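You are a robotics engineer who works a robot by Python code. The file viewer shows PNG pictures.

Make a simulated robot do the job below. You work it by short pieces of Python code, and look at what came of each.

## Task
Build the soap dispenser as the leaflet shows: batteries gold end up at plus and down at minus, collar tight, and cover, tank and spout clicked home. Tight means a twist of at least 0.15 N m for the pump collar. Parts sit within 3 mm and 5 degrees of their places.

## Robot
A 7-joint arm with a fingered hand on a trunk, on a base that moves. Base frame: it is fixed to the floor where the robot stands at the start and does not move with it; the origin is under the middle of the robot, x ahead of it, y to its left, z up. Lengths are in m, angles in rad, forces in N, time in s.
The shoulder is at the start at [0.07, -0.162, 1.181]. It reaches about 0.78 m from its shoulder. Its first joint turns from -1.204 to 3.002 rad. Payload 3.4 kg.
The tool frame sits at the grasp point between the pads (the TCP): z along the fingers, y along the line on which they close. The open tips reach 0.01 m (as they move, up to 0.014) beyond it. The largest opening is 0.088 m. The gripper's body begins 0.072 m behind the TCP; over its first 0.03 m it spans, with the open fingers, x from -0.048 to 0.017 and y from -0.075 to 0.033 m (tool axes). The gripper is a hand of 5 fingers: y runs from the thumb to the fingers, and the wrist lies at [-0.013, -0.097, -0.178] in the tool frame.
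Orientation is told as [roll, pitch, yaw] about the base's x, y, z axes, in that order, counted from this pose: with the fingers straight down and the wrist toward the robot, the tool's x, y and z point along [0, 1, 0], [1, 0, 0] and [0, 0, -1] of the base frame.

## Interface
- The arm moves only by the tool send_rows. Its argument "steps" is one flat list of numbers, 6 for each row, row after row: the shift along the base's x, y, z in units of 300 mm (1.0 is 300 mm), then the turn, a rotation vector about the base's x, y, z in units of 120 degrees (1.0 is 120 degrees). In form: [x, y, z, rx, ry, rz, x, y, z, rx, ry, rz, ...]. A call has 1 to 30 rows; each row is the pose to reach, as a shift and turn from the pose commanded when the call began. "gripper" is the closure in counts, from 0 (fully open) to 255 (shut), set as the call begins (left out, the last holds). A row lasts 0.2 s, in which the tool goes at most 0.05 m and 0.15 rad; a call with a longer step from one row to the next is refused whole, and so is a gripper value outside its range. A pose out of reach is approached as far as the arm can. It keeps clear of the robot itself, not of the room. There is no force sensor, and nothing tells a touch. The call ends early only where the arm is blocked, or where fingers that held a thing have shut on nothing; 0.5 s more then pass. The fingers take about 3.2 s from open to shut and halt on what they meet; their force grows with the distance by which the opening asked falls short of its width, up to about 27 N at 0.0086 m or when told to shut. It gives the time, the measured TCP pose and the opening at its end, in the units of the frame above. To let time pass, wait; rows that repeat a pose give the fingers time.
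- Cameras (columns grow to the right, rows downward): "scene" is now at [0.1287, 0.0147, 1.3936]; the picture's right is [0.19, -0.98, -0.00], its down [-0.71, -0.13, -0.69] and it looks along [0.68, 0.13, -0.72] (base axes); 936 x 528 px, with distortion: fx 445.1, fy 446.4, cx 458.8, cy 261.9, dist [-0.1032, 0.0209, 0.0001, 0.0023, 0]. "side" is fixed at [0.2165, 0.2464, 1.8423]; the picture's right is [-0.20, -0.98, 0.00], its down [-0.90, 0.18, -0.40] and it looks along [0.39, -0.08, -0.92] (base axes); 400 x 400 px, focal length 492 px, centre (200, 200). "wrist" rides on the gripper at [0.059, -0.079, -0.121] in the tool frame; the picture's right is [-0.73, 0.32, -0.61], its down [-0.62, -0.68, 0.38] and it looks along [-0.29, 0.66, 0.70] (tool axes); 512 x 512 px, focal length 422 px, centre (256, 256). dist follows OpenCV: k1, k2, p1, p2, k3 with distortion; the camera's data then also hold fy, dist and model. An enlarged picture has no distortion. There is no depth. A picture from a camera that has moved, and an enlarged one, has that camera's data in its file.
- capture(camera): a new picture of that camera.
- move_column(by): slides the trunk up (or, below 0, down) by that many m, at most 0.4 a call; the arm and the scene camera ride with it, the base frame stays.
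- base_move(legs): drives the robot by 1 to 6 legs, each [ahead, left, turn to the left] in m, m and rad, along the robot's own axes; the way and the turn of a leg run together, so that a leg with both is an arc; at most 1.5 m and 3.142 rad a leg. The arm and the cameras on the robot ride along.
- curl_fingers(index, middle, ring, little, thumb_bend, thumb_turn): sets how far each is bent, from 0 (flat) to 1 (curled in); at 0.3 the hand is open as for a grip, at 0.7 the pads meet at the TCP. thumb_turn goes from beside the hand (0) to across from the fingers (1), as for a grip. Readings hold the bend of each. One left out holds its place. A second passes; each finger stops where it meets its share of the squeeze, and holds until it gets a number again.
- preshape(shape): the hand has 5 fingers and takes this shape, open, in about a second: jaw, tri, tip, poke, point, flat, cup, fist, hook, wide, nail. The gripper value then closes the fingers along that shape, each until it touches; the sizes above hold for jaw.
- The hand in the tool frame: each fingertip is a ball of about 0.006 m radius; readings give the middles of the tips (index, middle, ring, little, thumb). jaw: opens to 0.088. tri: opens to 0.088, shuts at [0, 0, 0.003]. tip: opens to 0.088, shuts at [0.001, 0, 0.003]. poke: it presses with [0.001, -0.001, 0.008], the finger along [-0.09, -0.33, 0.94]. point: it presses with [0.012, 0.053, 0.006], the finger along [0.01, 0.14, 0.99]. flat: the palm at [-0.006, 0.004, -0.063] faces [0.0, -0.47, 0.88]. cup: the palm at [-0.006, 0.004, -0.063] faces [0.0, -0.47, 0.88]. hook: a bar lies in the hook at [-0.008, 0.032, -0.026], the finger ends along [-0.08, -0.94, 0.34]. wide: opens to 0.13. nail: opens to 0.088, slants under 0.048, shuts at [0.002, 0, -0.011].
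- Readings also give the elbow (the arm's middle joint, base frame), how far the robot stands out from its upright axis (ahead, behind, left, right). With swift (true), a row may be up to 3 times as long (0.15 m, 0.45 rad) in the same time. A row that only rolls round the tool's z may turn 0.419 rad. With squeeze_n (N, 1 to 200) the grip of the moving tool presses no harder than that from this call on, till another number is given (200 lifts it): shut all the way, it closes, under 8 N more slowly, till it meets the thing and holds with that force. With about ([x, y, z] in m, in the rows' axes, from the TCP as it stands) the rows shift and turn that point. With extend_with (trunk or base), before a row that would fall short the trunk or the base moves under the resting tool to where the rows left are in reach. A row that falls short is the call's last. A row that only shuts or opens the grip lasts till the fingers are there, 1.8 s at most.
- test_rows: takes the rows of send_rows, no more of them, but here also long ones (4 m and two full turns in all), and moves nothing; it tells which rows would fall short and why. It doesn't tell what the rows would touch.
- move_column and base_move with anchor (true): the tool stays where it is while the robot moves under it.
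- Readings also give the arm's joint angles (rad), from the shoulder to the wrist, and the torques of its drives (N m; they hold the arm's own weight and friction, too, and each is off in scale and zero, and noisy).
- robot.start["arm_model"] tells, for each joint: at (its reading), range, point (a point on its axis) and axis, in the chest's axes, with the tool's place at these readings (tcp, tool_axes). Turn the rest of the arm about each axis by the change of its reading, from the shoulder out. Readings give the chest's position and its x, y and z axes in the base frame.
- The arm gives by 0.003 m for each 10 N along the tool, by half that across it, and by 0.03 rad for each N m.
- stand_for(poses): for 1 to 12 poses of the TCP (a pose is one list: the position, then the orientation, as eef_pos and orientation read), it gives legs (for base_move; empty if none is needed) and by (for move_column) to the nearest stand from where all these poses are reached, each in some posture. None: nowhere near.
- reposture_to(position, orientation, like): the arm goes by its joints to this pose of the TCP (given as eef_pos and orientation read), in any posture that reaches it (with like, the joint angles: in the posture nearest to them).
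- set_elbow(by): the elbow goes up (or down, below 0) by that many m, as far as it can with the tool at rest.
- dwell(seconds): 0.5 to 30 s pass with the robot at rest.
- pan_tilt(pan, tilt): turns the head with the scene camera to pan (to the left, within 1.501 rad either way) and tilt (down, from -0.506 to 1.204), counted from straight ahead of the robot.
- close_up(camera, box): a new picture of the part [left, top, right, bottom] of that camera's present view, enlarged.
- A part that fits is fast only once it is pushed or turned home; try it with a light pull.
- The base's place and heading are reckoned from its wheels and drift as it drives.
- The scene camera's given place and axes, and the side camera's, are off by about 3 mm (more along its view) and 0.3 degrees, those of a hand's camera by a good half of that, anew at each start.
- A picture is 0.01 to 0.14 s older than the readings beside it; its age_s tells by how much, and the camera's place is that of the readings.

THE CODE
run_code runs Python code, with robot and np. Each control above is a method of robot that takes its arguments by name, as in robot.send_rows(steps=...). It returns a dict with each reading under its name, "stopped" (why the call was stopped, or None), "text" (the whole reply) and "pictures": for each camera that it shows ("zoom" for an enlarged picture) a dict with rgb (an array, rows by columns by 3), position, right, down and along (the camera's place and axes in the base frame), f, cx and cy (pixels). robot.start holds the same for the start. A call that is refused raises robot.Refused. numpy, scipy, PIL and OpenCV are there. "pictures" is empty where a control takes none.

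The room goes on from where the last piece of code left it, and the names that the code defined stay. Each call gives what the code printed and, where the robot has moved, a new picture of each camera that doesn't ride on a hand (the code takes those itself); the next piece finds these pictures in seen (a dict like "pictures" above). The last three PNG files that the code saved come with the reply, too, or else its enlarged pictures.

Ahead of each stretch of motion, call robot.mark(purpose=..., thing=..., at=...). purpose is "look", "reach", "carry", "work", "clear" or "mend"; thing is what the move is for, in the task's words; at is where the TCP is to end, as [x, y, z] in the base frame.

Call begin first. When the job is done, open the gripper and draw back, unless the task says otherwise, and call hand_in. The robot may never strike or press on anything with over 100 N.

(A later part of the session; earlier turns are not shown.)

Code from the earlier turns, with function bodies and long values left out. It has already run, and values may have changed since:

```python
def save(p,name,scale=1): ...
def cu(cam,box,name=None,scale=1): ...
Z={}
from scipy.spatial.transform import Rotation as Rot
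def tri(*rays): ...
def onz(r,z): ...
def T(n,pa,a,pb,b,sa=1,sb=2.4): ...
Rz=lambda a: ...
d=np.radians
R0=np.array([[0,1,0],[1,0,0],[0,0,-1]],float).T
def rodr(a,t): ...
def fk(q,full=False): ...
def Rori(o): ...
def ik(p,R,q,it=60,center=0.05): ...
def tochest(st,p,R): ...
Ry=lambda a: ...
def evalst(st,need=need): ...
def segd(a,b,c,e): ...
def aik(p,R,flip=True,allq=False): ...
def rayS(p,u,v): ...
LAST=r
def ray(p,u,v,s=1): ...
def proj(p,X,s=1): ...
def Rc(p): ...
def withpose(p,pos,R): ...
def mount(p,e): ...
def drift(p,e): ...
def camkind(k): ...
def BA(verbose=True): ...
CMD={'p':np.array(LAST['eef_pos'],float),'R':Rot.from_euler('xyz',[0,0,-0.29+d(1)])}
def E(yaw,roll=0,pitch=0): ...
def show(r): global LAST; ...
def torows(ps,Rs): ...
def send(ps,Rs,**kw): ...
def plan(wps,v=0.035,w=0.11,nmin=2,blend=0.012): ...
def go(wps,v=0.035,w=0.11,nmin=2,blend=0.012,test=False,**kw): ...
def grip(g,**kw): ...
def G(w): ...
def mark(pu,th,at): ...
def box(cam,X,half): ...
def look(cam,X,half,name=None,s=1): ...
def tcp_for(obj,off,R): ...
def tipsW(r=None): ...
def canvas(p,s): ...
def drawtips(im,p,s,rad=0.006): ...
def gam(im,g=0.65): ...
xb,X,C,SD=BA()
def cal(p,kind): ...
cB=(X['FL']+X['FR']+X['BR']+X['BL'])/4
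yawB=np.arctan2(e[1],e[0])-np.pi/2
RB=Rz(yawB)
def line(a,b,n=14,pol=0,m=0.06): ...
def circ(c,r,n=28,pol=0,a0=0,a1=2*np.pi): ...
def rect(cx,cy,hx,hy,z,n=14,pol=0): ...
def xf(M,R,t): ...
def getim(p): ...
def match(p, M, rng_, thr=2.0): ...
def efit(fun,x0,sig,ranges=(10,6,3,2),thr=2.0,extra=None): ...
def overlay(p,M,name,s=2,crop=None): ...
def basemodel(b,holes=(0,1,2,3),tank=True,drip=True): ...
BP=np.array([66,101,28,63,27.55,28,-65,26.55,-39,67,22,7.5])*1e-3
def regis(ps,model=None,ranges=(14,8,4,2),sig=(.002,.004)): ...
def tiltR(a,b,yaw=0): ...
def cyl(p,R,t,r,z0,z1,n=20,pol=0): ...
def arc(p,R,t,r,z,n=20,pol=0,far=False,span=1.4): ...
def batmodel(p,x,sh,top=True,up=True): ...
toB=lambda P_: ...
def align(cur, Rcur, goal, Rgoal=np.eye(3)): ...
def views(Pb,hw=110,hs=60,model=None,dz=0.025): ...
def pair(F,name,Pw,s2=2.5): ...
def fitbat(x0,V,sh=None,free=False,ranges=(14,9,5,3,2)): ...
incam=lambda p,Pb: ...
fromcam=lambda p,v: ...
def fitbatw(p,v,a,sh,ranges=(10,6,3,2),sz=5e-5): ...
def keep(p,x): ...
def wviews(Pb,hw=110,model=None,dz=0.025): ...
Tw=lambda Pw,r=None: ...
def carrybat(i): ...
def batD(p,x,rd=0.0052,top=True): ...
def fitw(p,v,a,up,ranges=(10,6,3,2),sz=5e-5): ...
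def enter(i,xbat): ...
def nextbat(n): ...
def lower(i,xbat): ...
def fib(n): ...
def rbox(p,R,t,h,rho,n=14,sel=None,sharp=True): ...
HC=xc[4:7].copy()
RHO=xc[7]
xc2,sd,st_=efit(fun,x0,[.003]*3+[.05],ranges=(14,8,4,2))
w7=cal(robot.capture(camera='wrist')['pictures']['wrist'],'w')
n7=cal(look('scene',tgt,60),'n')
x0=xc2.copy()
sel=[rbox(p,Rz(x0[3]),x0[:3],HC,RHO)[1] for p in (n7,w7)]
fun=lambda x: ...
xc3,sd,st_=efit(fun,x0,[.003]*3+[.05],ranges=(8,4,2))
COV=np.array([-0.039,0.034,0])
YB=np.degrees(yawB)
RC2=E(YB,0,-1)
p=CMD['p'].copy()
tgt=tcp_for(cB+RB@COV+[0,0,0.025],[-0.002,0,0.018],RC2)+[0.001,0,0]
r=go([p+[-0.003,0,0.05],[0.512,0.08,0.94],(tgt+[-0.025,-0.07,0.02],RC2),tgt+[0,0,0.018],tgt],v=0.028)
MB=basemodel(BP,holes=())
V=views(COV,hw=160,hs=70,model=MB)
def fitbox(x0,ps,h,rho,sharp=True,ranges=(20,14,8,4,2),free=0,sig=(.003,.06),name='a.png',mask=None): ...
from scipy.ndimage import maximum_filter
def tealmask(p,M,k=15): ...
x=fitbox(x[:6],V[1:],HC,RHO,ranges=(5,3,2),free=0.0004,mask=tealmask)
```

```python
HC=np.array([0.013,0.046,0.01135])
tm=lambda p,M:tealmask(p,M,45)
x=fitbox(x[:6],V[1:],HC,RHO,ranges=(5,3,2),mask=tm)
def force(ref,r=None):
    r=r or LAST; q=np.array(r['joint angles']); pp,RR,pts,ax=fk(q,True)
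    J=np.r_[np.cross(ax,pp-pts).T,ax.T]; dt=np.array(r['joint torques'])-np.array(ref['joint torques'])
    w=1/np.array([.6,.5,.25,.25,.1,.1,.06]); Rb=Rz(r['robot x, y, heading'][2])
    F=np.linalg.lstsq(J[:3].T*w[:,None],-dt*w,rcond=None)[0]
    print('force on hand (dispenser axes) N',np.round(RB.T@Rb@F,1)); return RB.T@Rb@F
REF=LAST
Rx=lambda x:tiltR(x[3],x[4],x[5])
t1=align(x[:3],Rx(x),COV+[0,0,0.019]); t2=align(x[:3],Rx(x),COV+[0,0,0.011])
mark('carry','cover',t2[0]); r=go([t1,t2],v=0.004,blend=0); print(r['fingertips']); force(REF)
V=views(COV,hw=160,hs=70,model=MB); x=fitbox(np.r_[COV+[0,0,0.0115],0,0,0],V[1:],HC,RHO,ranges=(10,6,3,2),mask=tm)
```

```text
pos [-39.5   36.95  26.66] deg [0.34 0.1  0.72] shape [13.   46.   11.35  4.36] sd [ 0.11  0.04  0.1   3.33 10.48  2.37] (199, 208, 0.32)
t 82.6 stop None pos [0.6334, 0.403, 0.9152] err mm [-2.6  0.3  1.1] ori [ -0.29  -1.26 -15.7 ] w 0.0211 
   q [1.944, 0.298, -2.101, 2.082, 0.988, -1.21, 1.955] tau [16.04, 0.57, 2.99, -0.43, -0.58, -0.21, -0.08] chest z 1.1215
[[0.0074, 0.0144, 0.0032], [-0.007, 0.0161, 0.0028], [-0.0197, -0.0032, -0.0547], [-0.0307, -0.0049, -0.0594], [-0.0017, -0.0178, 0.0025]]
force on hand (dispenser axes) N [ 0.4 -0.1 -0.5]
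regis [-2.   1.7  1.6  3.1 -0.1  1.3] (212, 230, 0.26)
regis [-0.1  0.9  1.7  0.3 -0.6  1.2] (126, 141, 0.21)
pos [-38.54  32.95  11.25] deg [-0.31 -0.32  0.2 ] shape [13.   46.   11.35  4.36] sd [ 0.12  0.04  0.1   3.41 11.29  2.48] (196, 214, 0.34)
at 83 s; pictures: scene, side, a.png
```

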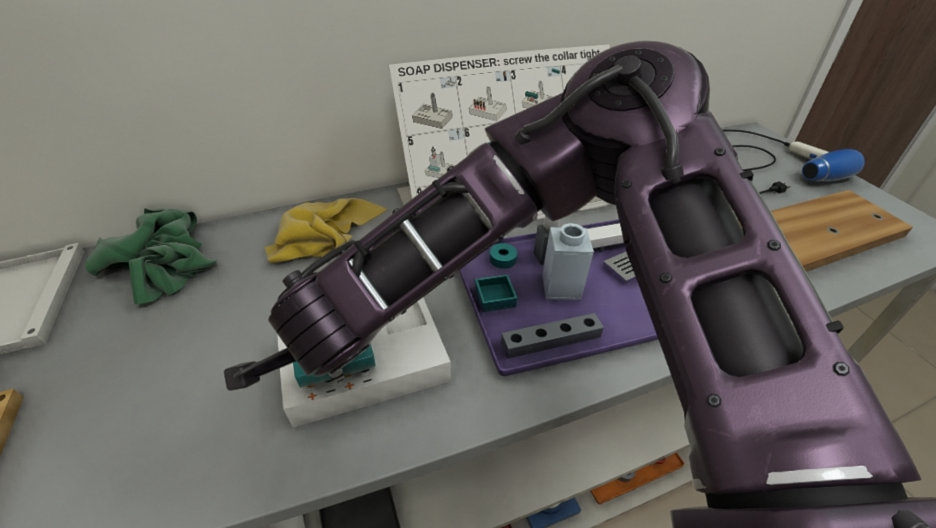

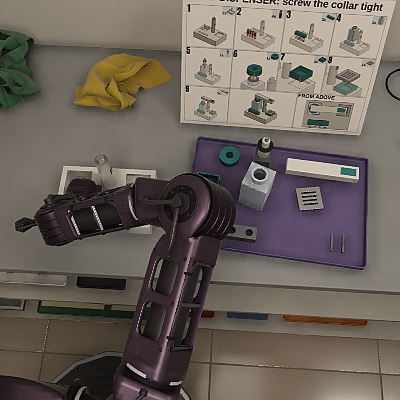

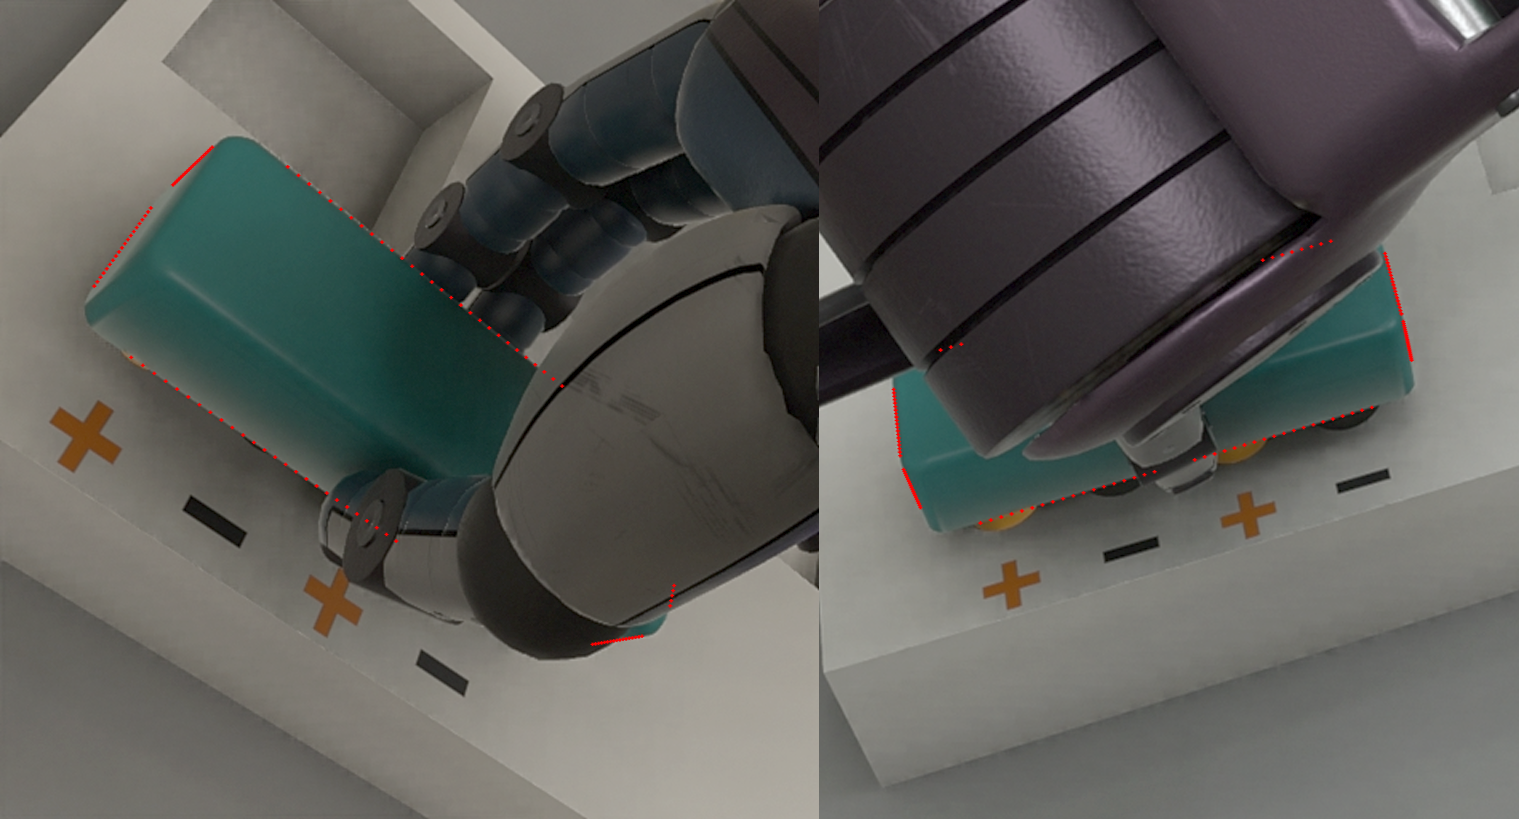

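```python
REF=LAST
t1=align(x[:3],Rx(x),COV+[0,0,0.005]); t2=align(x[:3],Rx(x),COV+[0,0,-0.002])
mark('work','cover',t2[0]); r=go([t1,t2],v=0.003,blend=0,gripper=255,squeeze_n=24); print(r['fingertips']); force(REF)
V=views(COV,hw=160,hs=70,model=MB); x=fitbox(np.r_[COV+[0,0,0.001],0,0,0],V[1:],HC,RHO,ranges=(10,6,3,2),mask=tm)
```

```text
t 84.3 stop None pos [0.6344, 0.4043, 0.9036] err mm [-1.5  0.6  2.7] ori [  0.    -0.86 -16.1 ] w 0.019 
   q [1.913, 0.293, -2.108, 2.072, 0.962, -1.21, 1.972] tau [13.14, 0.52, 1.99, 0.09, -0.13, 0.33, -0.12] chest z 1.1206
[[0.0063, 0.0157, 0.003], [-0.0082, 0.0157, 0.0031], [-0.0197, -0.0032, -0.0547], [-0.0307, -0.0049, -0.0594], [0.0004, -0.0163, 0.0019]]
force on hand (dispenser axes) N [-0.1 -1.7  6.2]
regis [-1.3  1.7  1.6  2.3 -0.4  3.6] (193, 210, 0.22)
regis [ 0.   1.1  1.7  0.4 -0.7  1.2] (119, 132, 0.2)
pos [-38.91  34.01   1.01] deg [ 0.21 -0.47 -1.87] shape [13.   46.   11.35  4.36] sd [ 0.11  0.03  0.12  3.88 10.54  2.62] (171, 202, 0.38)
at 84 s; pictures: scene, side, a.png
```

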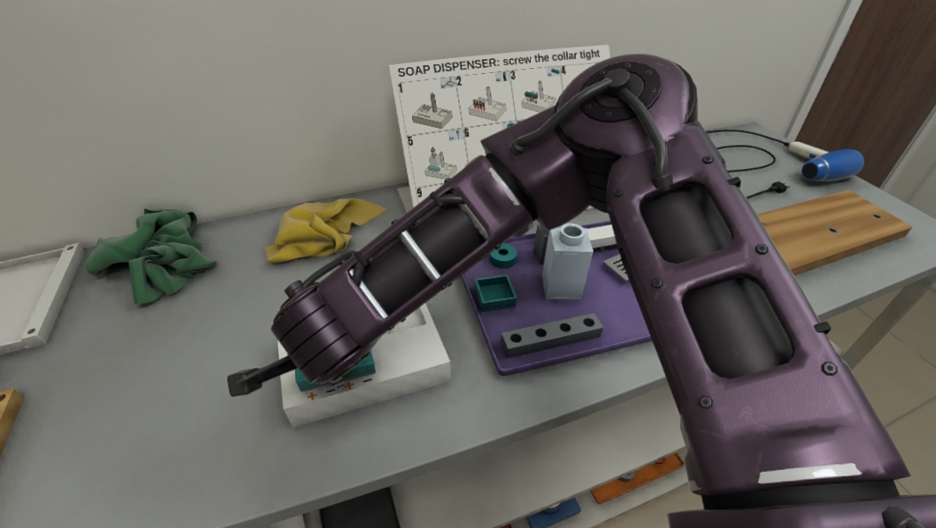

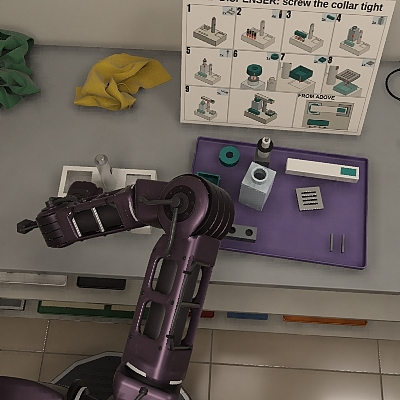

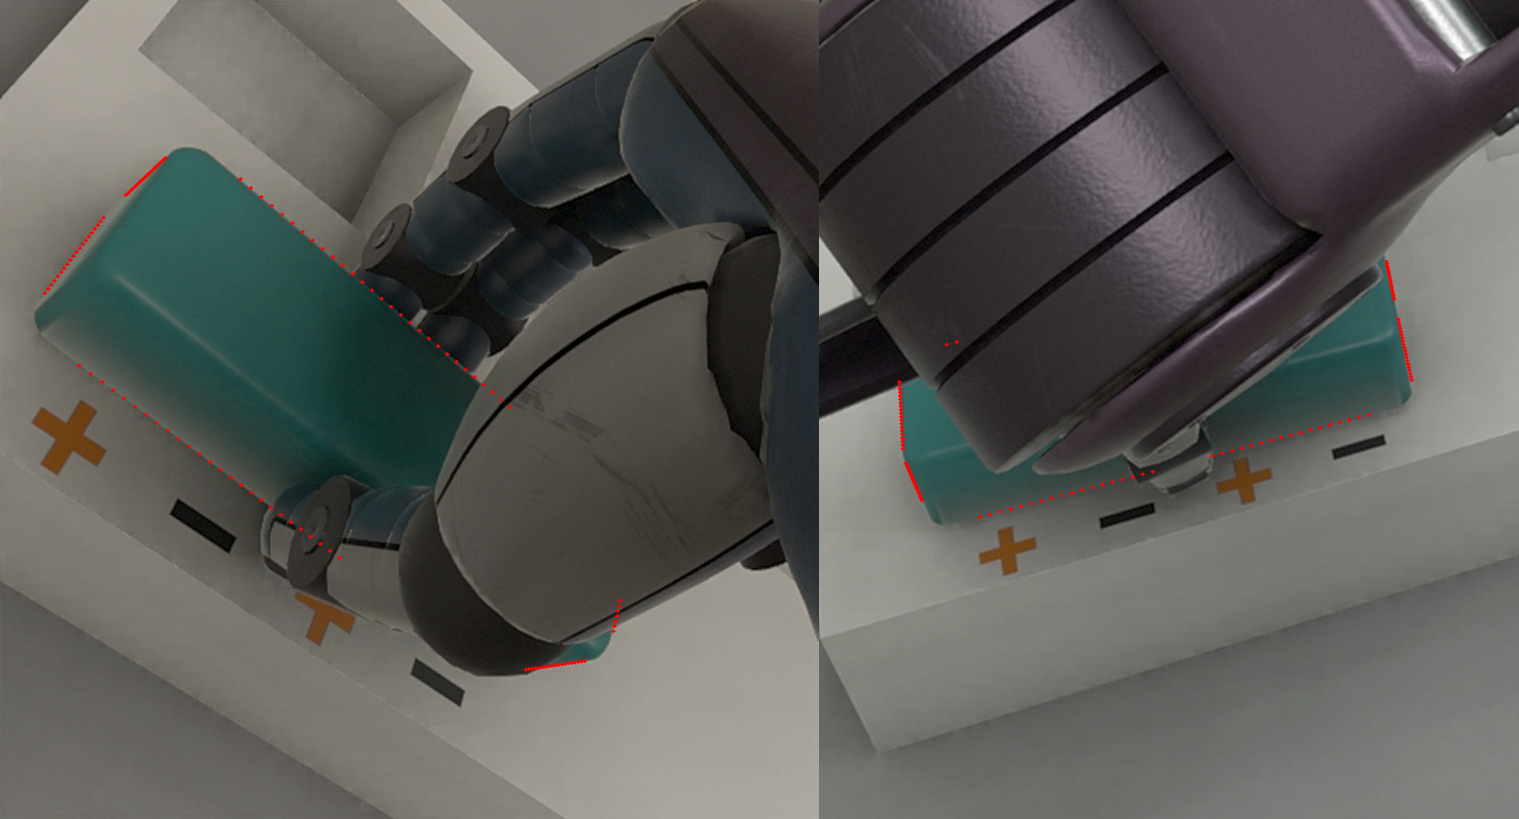

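```python
t1=(CMD['p']+[0,0,-0.0005],Rot.from_rotvec([0,0,d(1.7)])*CMD['R']); t2=(CMD['p']+[0,0,-0.006],t1[1])
mark('work','cover',t2[0]); r=go([t1,t2],v=0.002,w=0.03,blend=0); print(r['fingertips']); force(REF)
V=views(COV,hw=160,hs=70,model=MB); x=fitbox(np.r_[COV+[0,0,0.0005],0,0,0],V[1:],HC,RHO,ranges=(10,6,3,2),mask=tm)
```

```text
t 85.6 stop None pos [0.634, 0.4039, 0.9027] err mm [-1.9  0.2  7.8] ori [  0.06  -1.15 -14.38] w 0.0191 
   q [1.908, 0.302, -2.11, 2.072, 0.944, -1.19, 1.948] tau [8.26, -0.8, 0.25, 0.6, 1.22, 0.72, -0.31] chest z 1.1209
[[0.0063, 0.0157, 0.003], [-0.0082, 0.0157, 0.0031], [-0.0197, -0.0032, -0.0547], [-0.0307, -0.0049, -0.0594], [0.0004, -0.0163, 0.0019]]
force on hand (dispenser axes) N [ 2.  -1.8 14.7]
regis [-0.7  1.2  1.3  2.4 -0.3  2.2] (194, 212, 0.23)
regis [-0.1  1.2  1.6  0.7 -0.3  1. ] (124, 139, 0.14)
pos [-38.72  33.97   0.73] deg [ 0.02 -0.98 -1.95] shape [13.   46.   11.35  4.36] sd [0.1  0.03 0.12 3.81 9.81 2.79] (156, 193, 0.37)
at 86 s; pictures: scene, side, a.png
```

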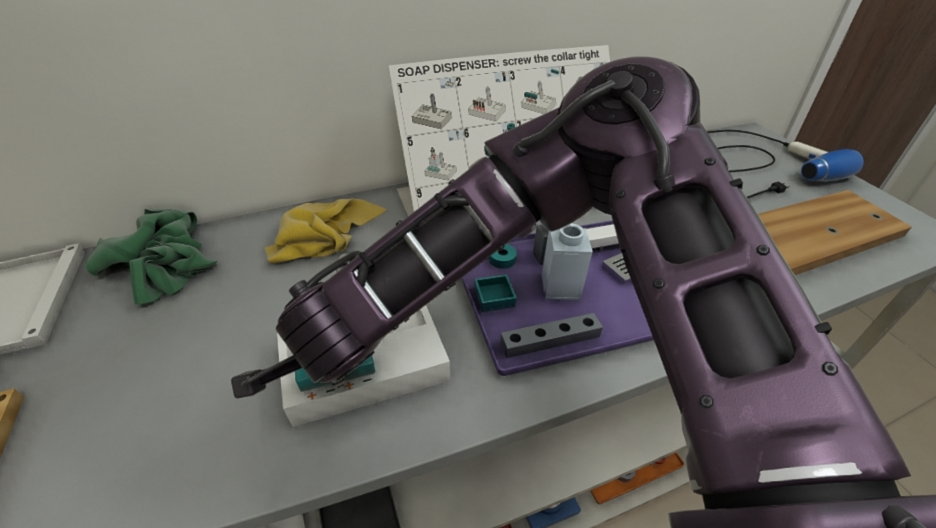

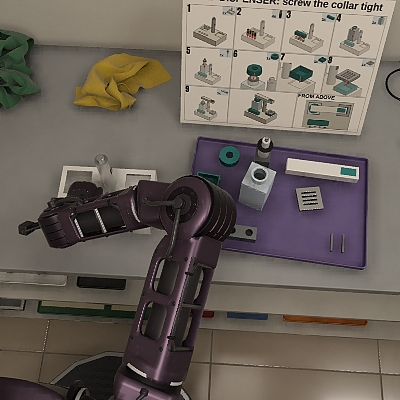

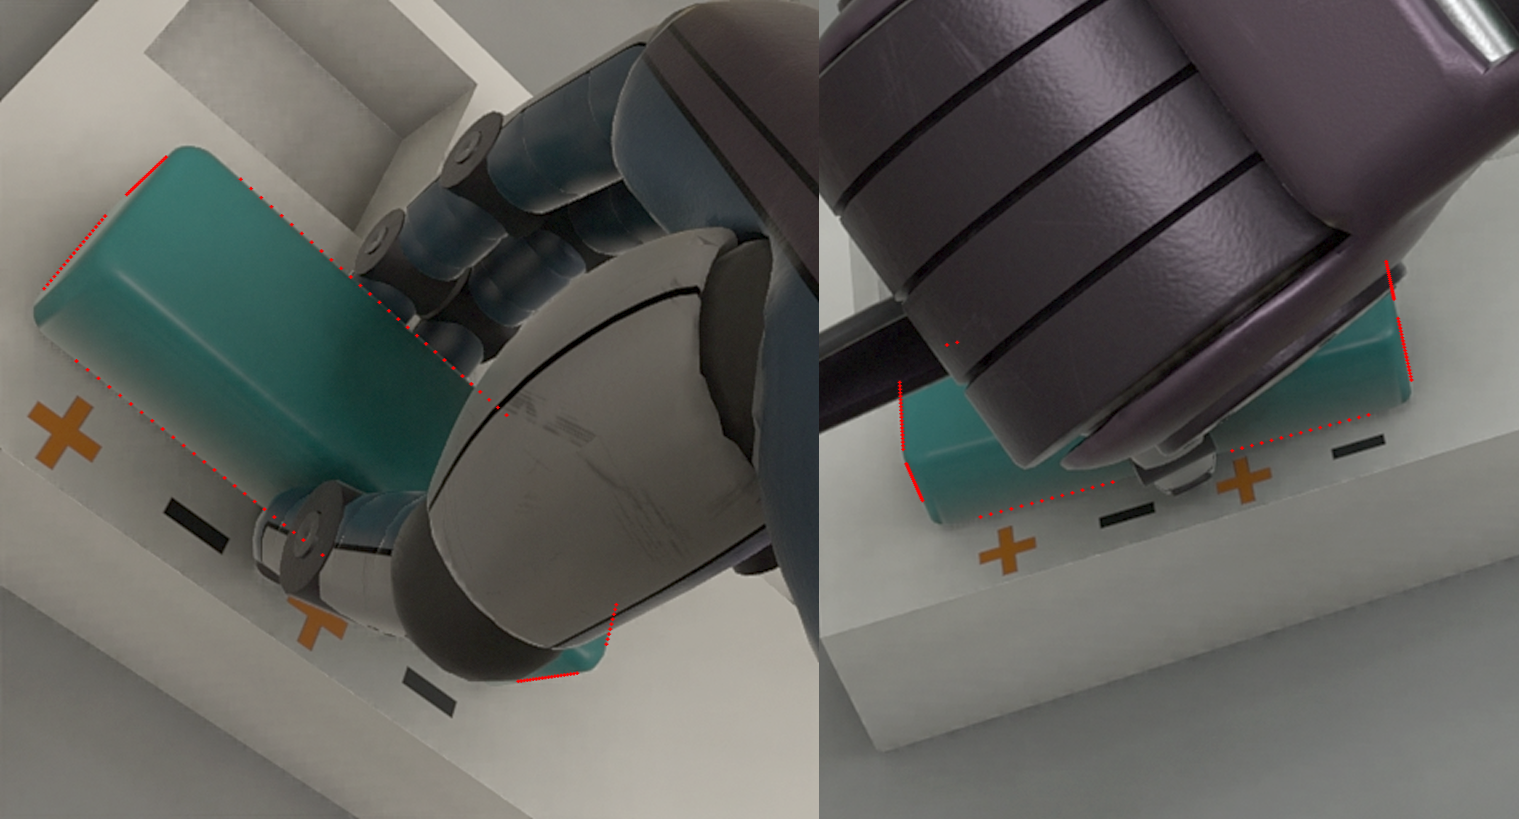

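```python
t=np.r_[CMD['p'][:2],0.9052]
mark('work','cover',t); r=go([t],v=0.004); print(r['fingertips']); force(REF)
V=views(COV,hw=160,hs=70,model=MB); x=fitbox(np.r_[COV+[0,0,0.001],0,0,-0.02],V[1:],HC,RHO,ranges=(10,6,3,2),mask=tm)
print('cam z',toB(V[1]['position'])*1e3)
```

```text
t 86.8 stop None pos [0.6351, 0.4043, 0.904] err mm [-0.8  0.6 -1.2] ori [  0.    -0.86 -14.44] w 0.0182 
   q [1.925, 0.304, -2.117, 2.08, 0.956, -1.183, 1.951] tau [16.3, 1.27, 3.04, -0.18, -0.44, -0.59, -0.23] chest z 1.1206
[[0.0063, 0.0157, 0.003], [-0.0082, 0.0157, 0.0031], [-0.0197, -0.0032, -0.0547], [-0.0307, -0.0049, -0.0594], [0.0004, -0.0163, 0.0019]]
force on hand (dispenser axes) N [ 1.8  2.4 -2.8]
regis [-1.9  1.8  0.6  2.6  0.1  1.5] (202, 214, 0.22)
regis [-0.1  0.8  1.7  0.  -0.6  0.9] (126, 145, 0.18)
pos [-38.84  33.94   0.93] deg [ 0.17 -0.85 -1.86] shape [13.   46.   11.35  4.36] sd [0.09 0.03 0.12 3.58 8.68 2.45] (166, 205, 0.33)
cam z [-121.1722   90.7336  135.4723]
at 87 s; pictures: scene, side, a.png
```

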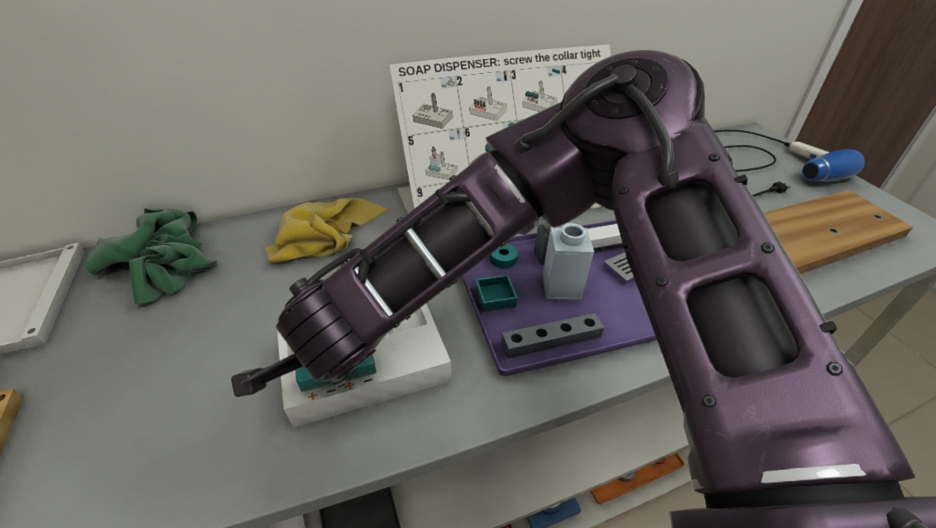

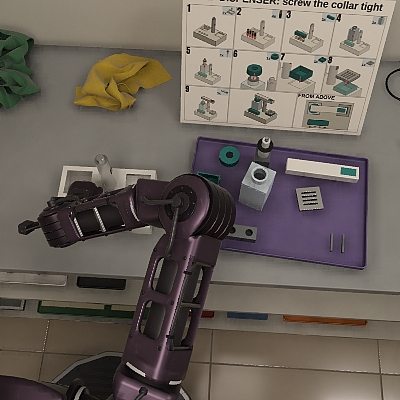

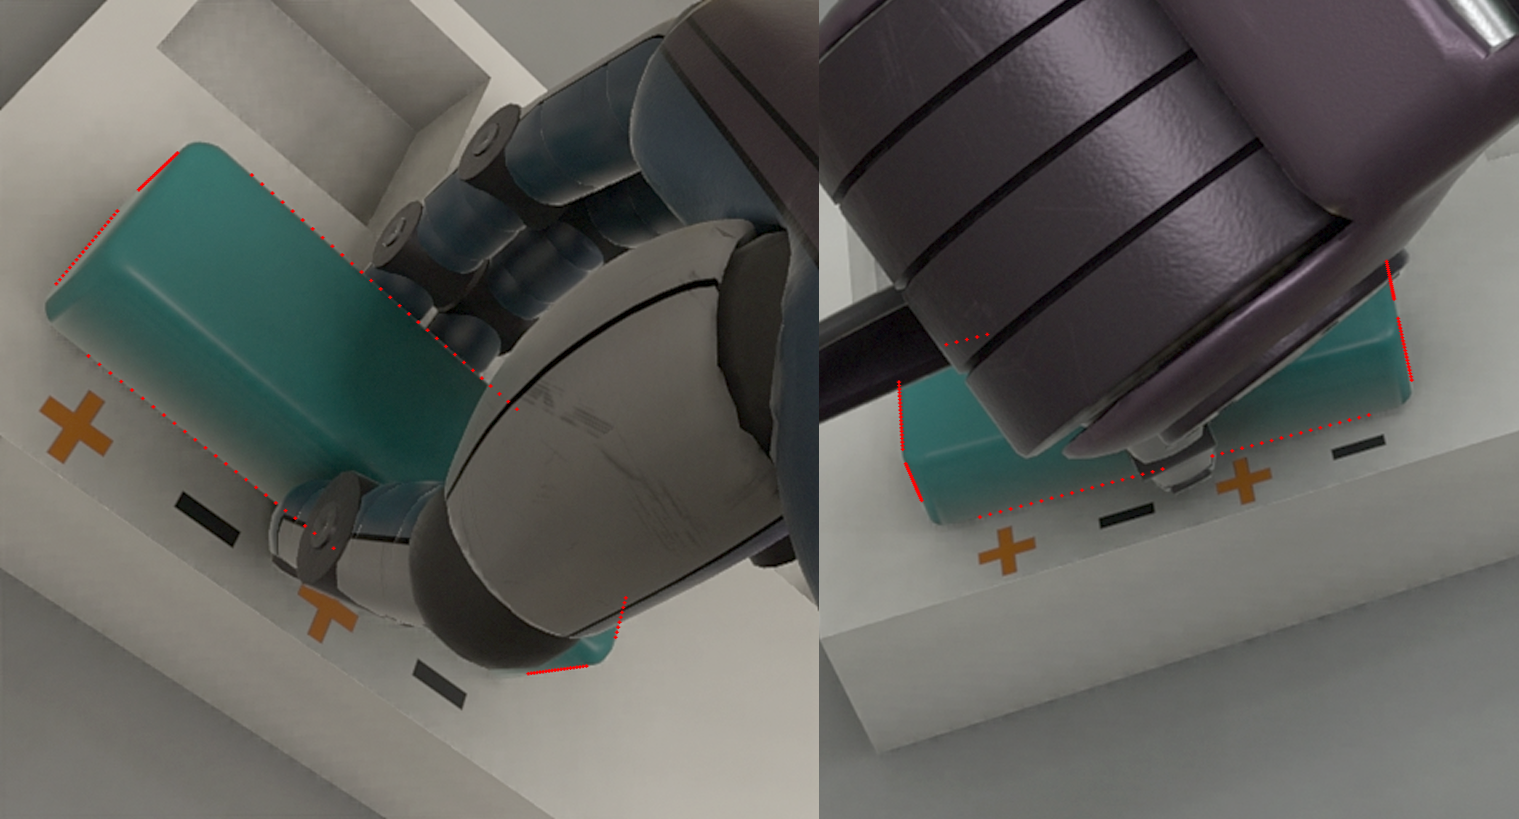

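```python
XCOV=x[:6].copy()
p=CMD['p'].copy()
mark('clear','cover',p+[0,0,0.05]); r=grip(G(0.038))
kc=np.mean([X[n] for n in('kFL','kFR','kBR','kBL')],0); print(kc,X['neck'])
RT=E(-32,0,-1.5); tgt=tcp_for([kc[0],kc[1],0.983],[0.0005,0.0005,0],RT)
mark('reach','tank',tgt)
r=go([p+[0,0,0.035],(p+[-0.035,-0.06,0.07],E(-17,0,-1)),(tgt+[-0.005,0.09,0.02],RT),tgt+[0,0,0.018],tgt],v=0.032,gripper=G(0.050)); print(r['fingertips'])
Z['w8']=robot.capture(camera='wrist')['pictures']['wrist']; save(Z['w8'],'a.png',2)
Z['n8']=look('scene',kc-[0,0,0.03],64,'b.png',1.5)
nb=cal(look('scene',X['h2']+[0,0,0.01],60,'c.png',1.5),'n')
```

```text
t 88.1 stop None pos [0.6355, 0.4034, 0.9042] err mm [-0.4 -0.3 -1. ] ori [  0.06  -0.86 -14.32] w 0.0382 
   q [1.925, 0.305, -2.117, 2.082, 0.955, -1.182, 1.95] tau [16.18, 0.29, 2.9, -0.34, -0.51, -0.23, -0.08] chest z 1.1208
[0.6133 0.0433 0.9462] [0.6136 0.0433 0.9608]
t 91.8 stop None pos [0.6114, 0.0426, 0.9825] err mm [-1.2 -0.5 -0.5] ori [ -0.17  -1.72 -31.8 ] w 0.0487 
   q [2.112, 1.134, -2.157, 1.751, 1.211, -1.018, 0.998] tau [13.8, -3.45, 3.7, -0.3, -0.47, 0.32, -0.01] chest z 1.1198
[[0.0067, 0.0314, 0.0033], [-0.0067, 0.0307, 0.0047], [-0.0215, -0.0063, -0.047], [-0.0303, -0.0063, -0.0524], [0.0004, -0.0325, 0.002]]
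at 92 s; pictures: scene, side, a.png, b.png, c.png
```

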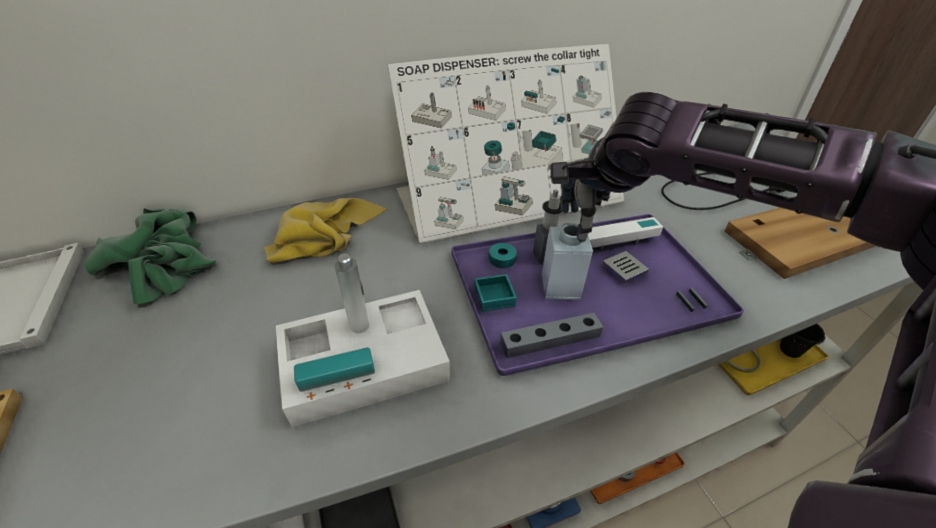

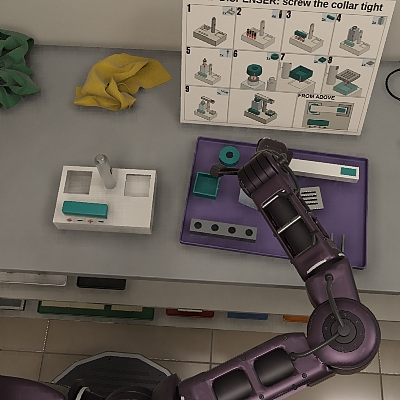

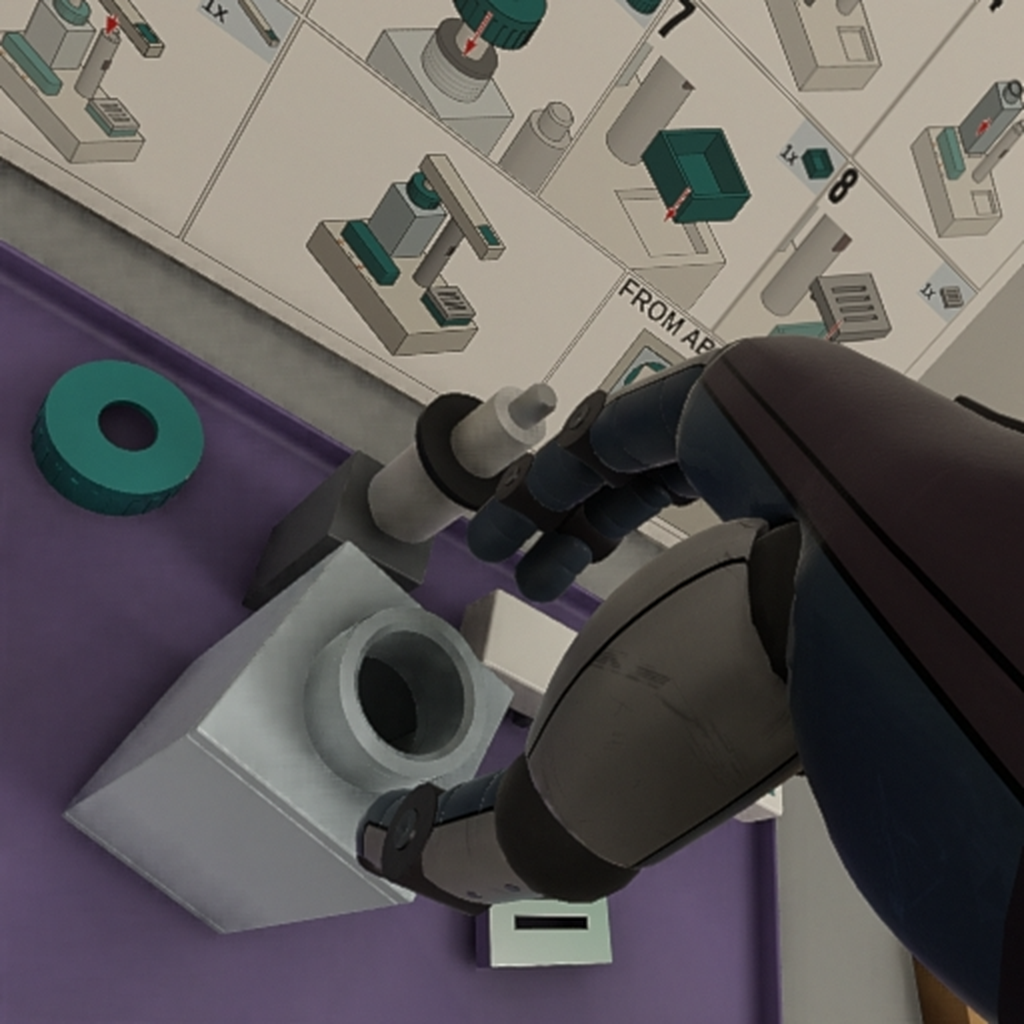

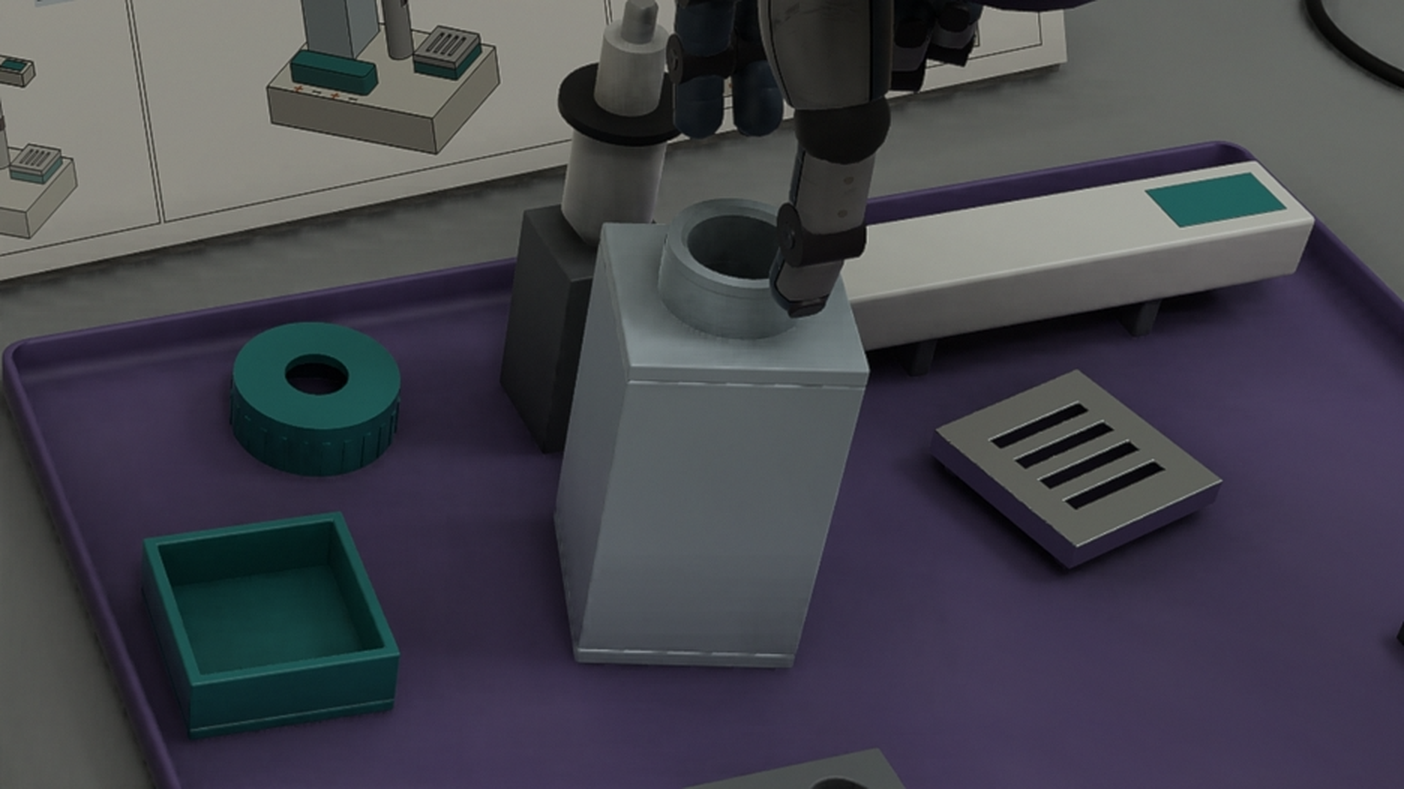

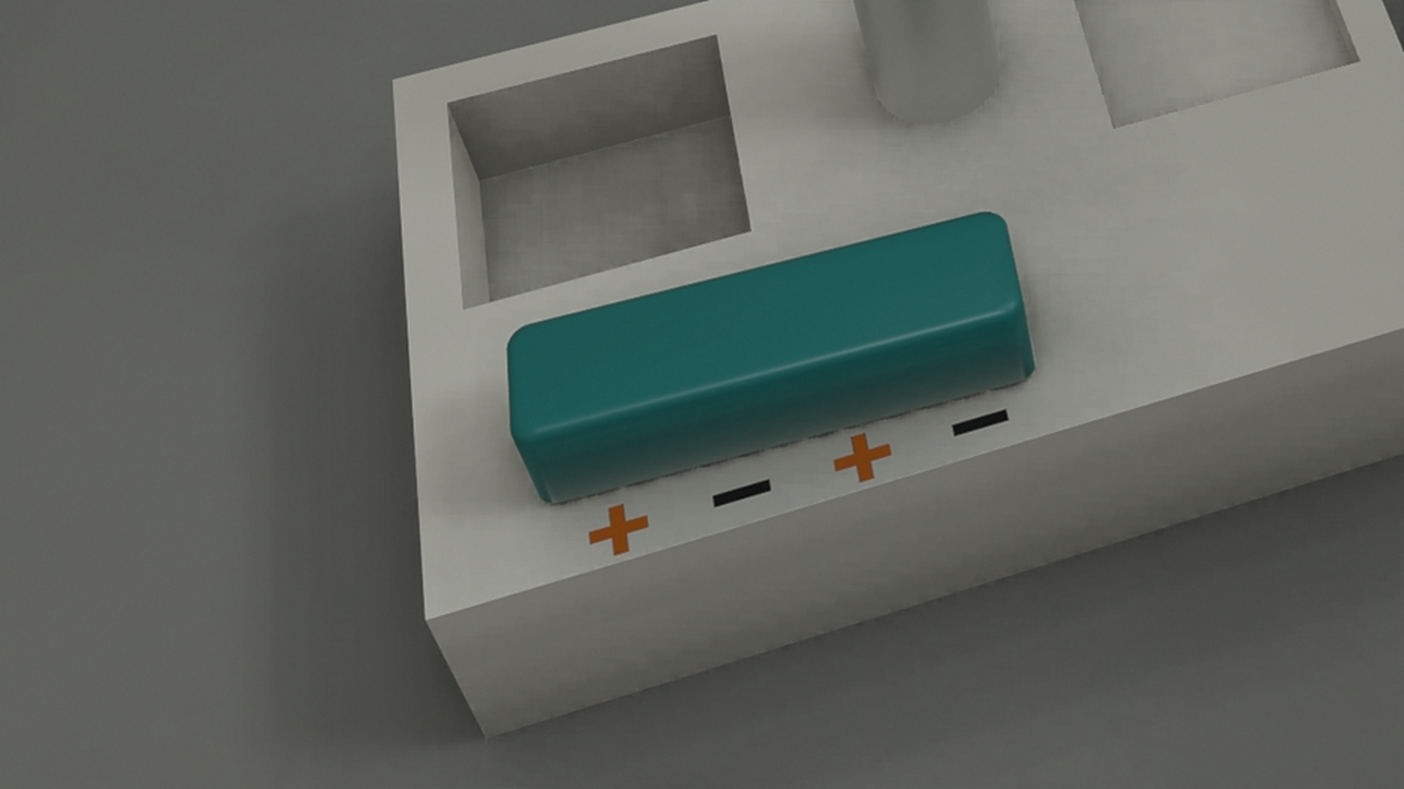

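```python
def tankM(p,R,t,s,sel=None,seams=True):
    h,H,rn,zn,ri=s
    M,S=rbox(p,R,t,np.array([h,h,H/2]),0.0004,20,sel=sel)
    L=[arc(p,R,t,rn,zn,20,far=True),arc(p,R,t,rn,H,20)]
    return np.vstack([M,xf(np.vstack(L),R,t)]),S
w8=cal(Z['w8'],'w'); n8=cal(Z['n8'],'n')
ps=[C['s_tank'],C['t_tank'],C['n_tray'],n8,w8]
x0=np.r_[kc[:2],0.850,d(-37.5),0.0267,0.096,0.0165,0.111,0.012,np.zeros(15)]
sel=[tankM(p,Rz(x0[3]),x0[:3],x0[4:9])[1] for p in ps]
fun=lambda x:[(q,tankM(q,Rz(x[3]),x[:3],x[4:9],s)[0]) for q,s in zip([mount(p,np.r_[x[9+3*i:12+3*i],0,0,0]) for i,p in enumerate(ps)],sel)]
xt,sd,st_=efit(fun,x0,[.002]*3+[.03]+[.001]*5+[.0004]*9+[.001]*6,ranges=(8,5,3,2)); print(xt*1e3,np.degrees(xt[3]),st_)
F=fun(xt); overlay(*F[3],'a.png',1.5); overlay(*F[4],'b.png',2)
STK=xt[4:9].copy()
print('neck top in tool (wrist)',Tw(xt[:3]+[0,0,xt[7]]-(F[4][0]['position']-w8['position']))*1e3,'(scene)',Tw(xt[:3]+[0,0,xt[7]]-(F[3][0]['position']-n8['position']))*1e3)
nb,=regis([nb],MB); fitbox(XCOV,[nb,regis([cal(look('side',cB,60),'t')],MB)[0]],HC,RHO,ranges=(4,3,2),name='c.png') if False else None
```

```text
[ 612.9534   43.4748  850.4132 -648.8695   26.9877   96.4162   16.9708  111.6529   12.       -0.011    -0.102     0.1565    0.029     0.0336   -0.0582
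    0.1743    0.009    -0.1028   -0.0698    0.0584   -0.0146   -0.5429   -0.229     0.2821] -37.17748336686957 (838, 886, 0.23)
neck top in tool (wrist) [ 1.167   0.0817 20.0082] (scene) [ 1.551   0.2925 20.413 ]
regis [-0.   0.9  1.6  0.3 -0.6  0.7] (176, 176, 0.12)
at 92 s; pictures: a.png, b.png
```

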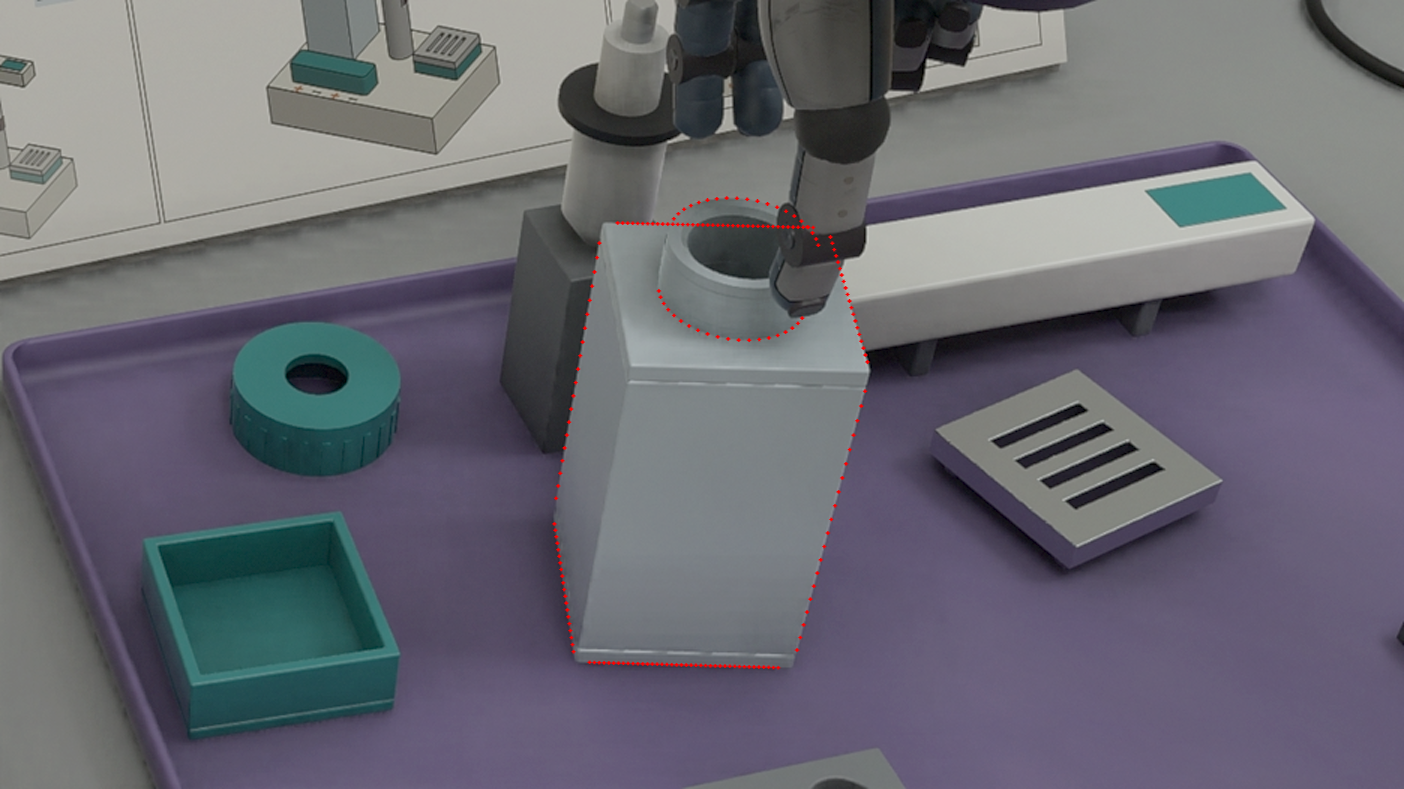

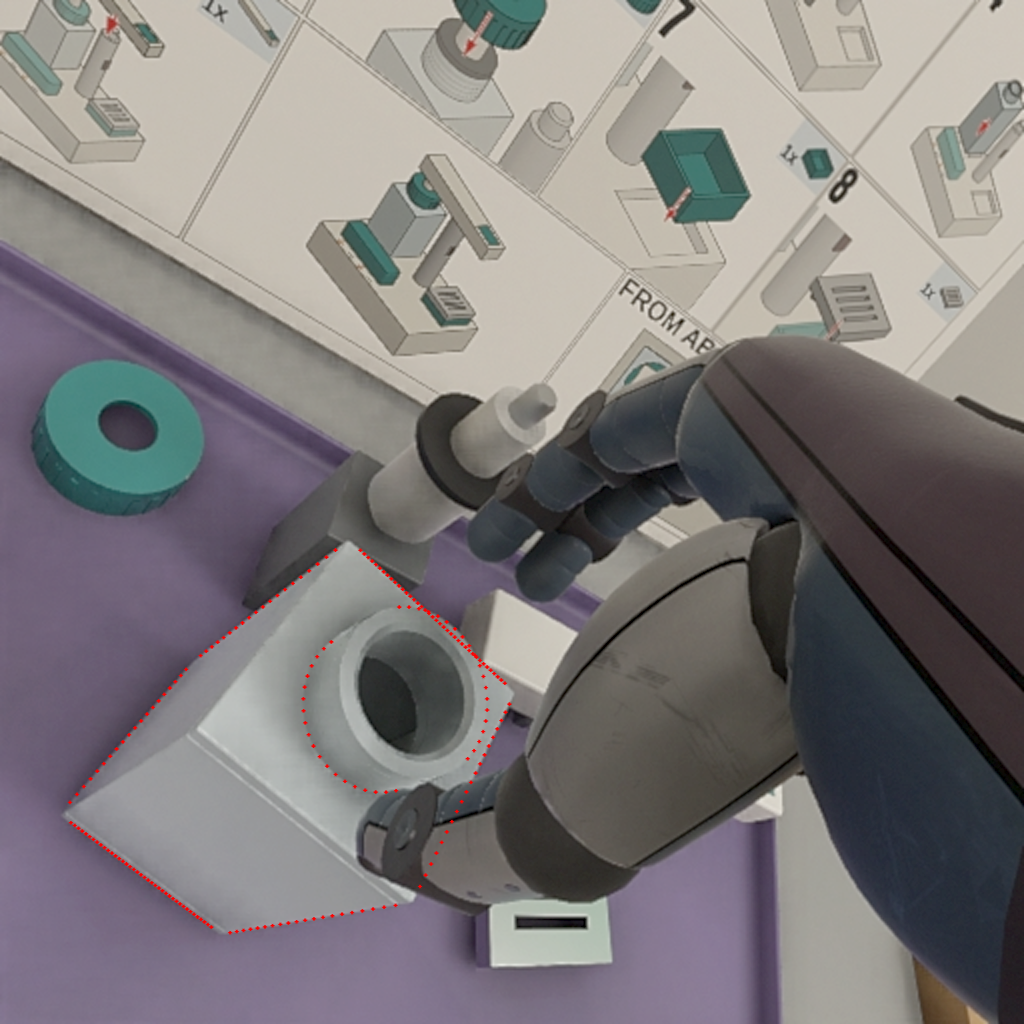

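```python
tgt=CMD['p']+CMD['R'].as_matrix()@R0@np.array([0.0008,-0.0005,0])+[0,0,-0.023]
mark('reach','tank',tgt)
r=go([tgt],v=0.012); REF=r
r=grip(255,squeeze_n=18); print(r['fingertips']); force(REF)
look('wrist',kc+[0,0,0.0],130,'a.png',1.6)
look('scene',kc-[0,0,0.02],55,'b.png',1.5)
```

```text
t 92.9 stop None pos [0.6114, 0.0437, 0.9598] err mm [-1.2 -0.4 -0.2] ori [ -0.17  -1.72 -31.8 ] w 0.0487 
   q [2.011, 1.145, -2.103, 1.759, 1.143, -1.0, 1.035] tau [12.91, -2.42, 3.67, -0.29, -0.44, 0.25, -0.09] chest z 1.1217
t 94.0 stop None pos [0.6112, 0.0455, 0.9602] err mm [-1.4  1.4  0.2] ori [ -0.17  -1.72 -31.91] w 0.0362 
   q [2.012, 1.147, -2.103, 1.761, 1.145, -1.002, 1.035] tau [12.67, -2.61, 3.54, -0.52, -0.39, 0.31, -0.13] chest z 1.1206
[[0.0084, 0.0214, 0.003], [-0.0069, 0.0224, 0.003], [-0.0214, -0.0062, -0.0481], [-0.031, -0.0065, -0.0539], [-0.0007, -0.0242, 0.0011]]
force on hand (dispenser axes) N [-0.7  0.   0.7]
at 94 s; pictures: scene, side, a.png, b.png
```

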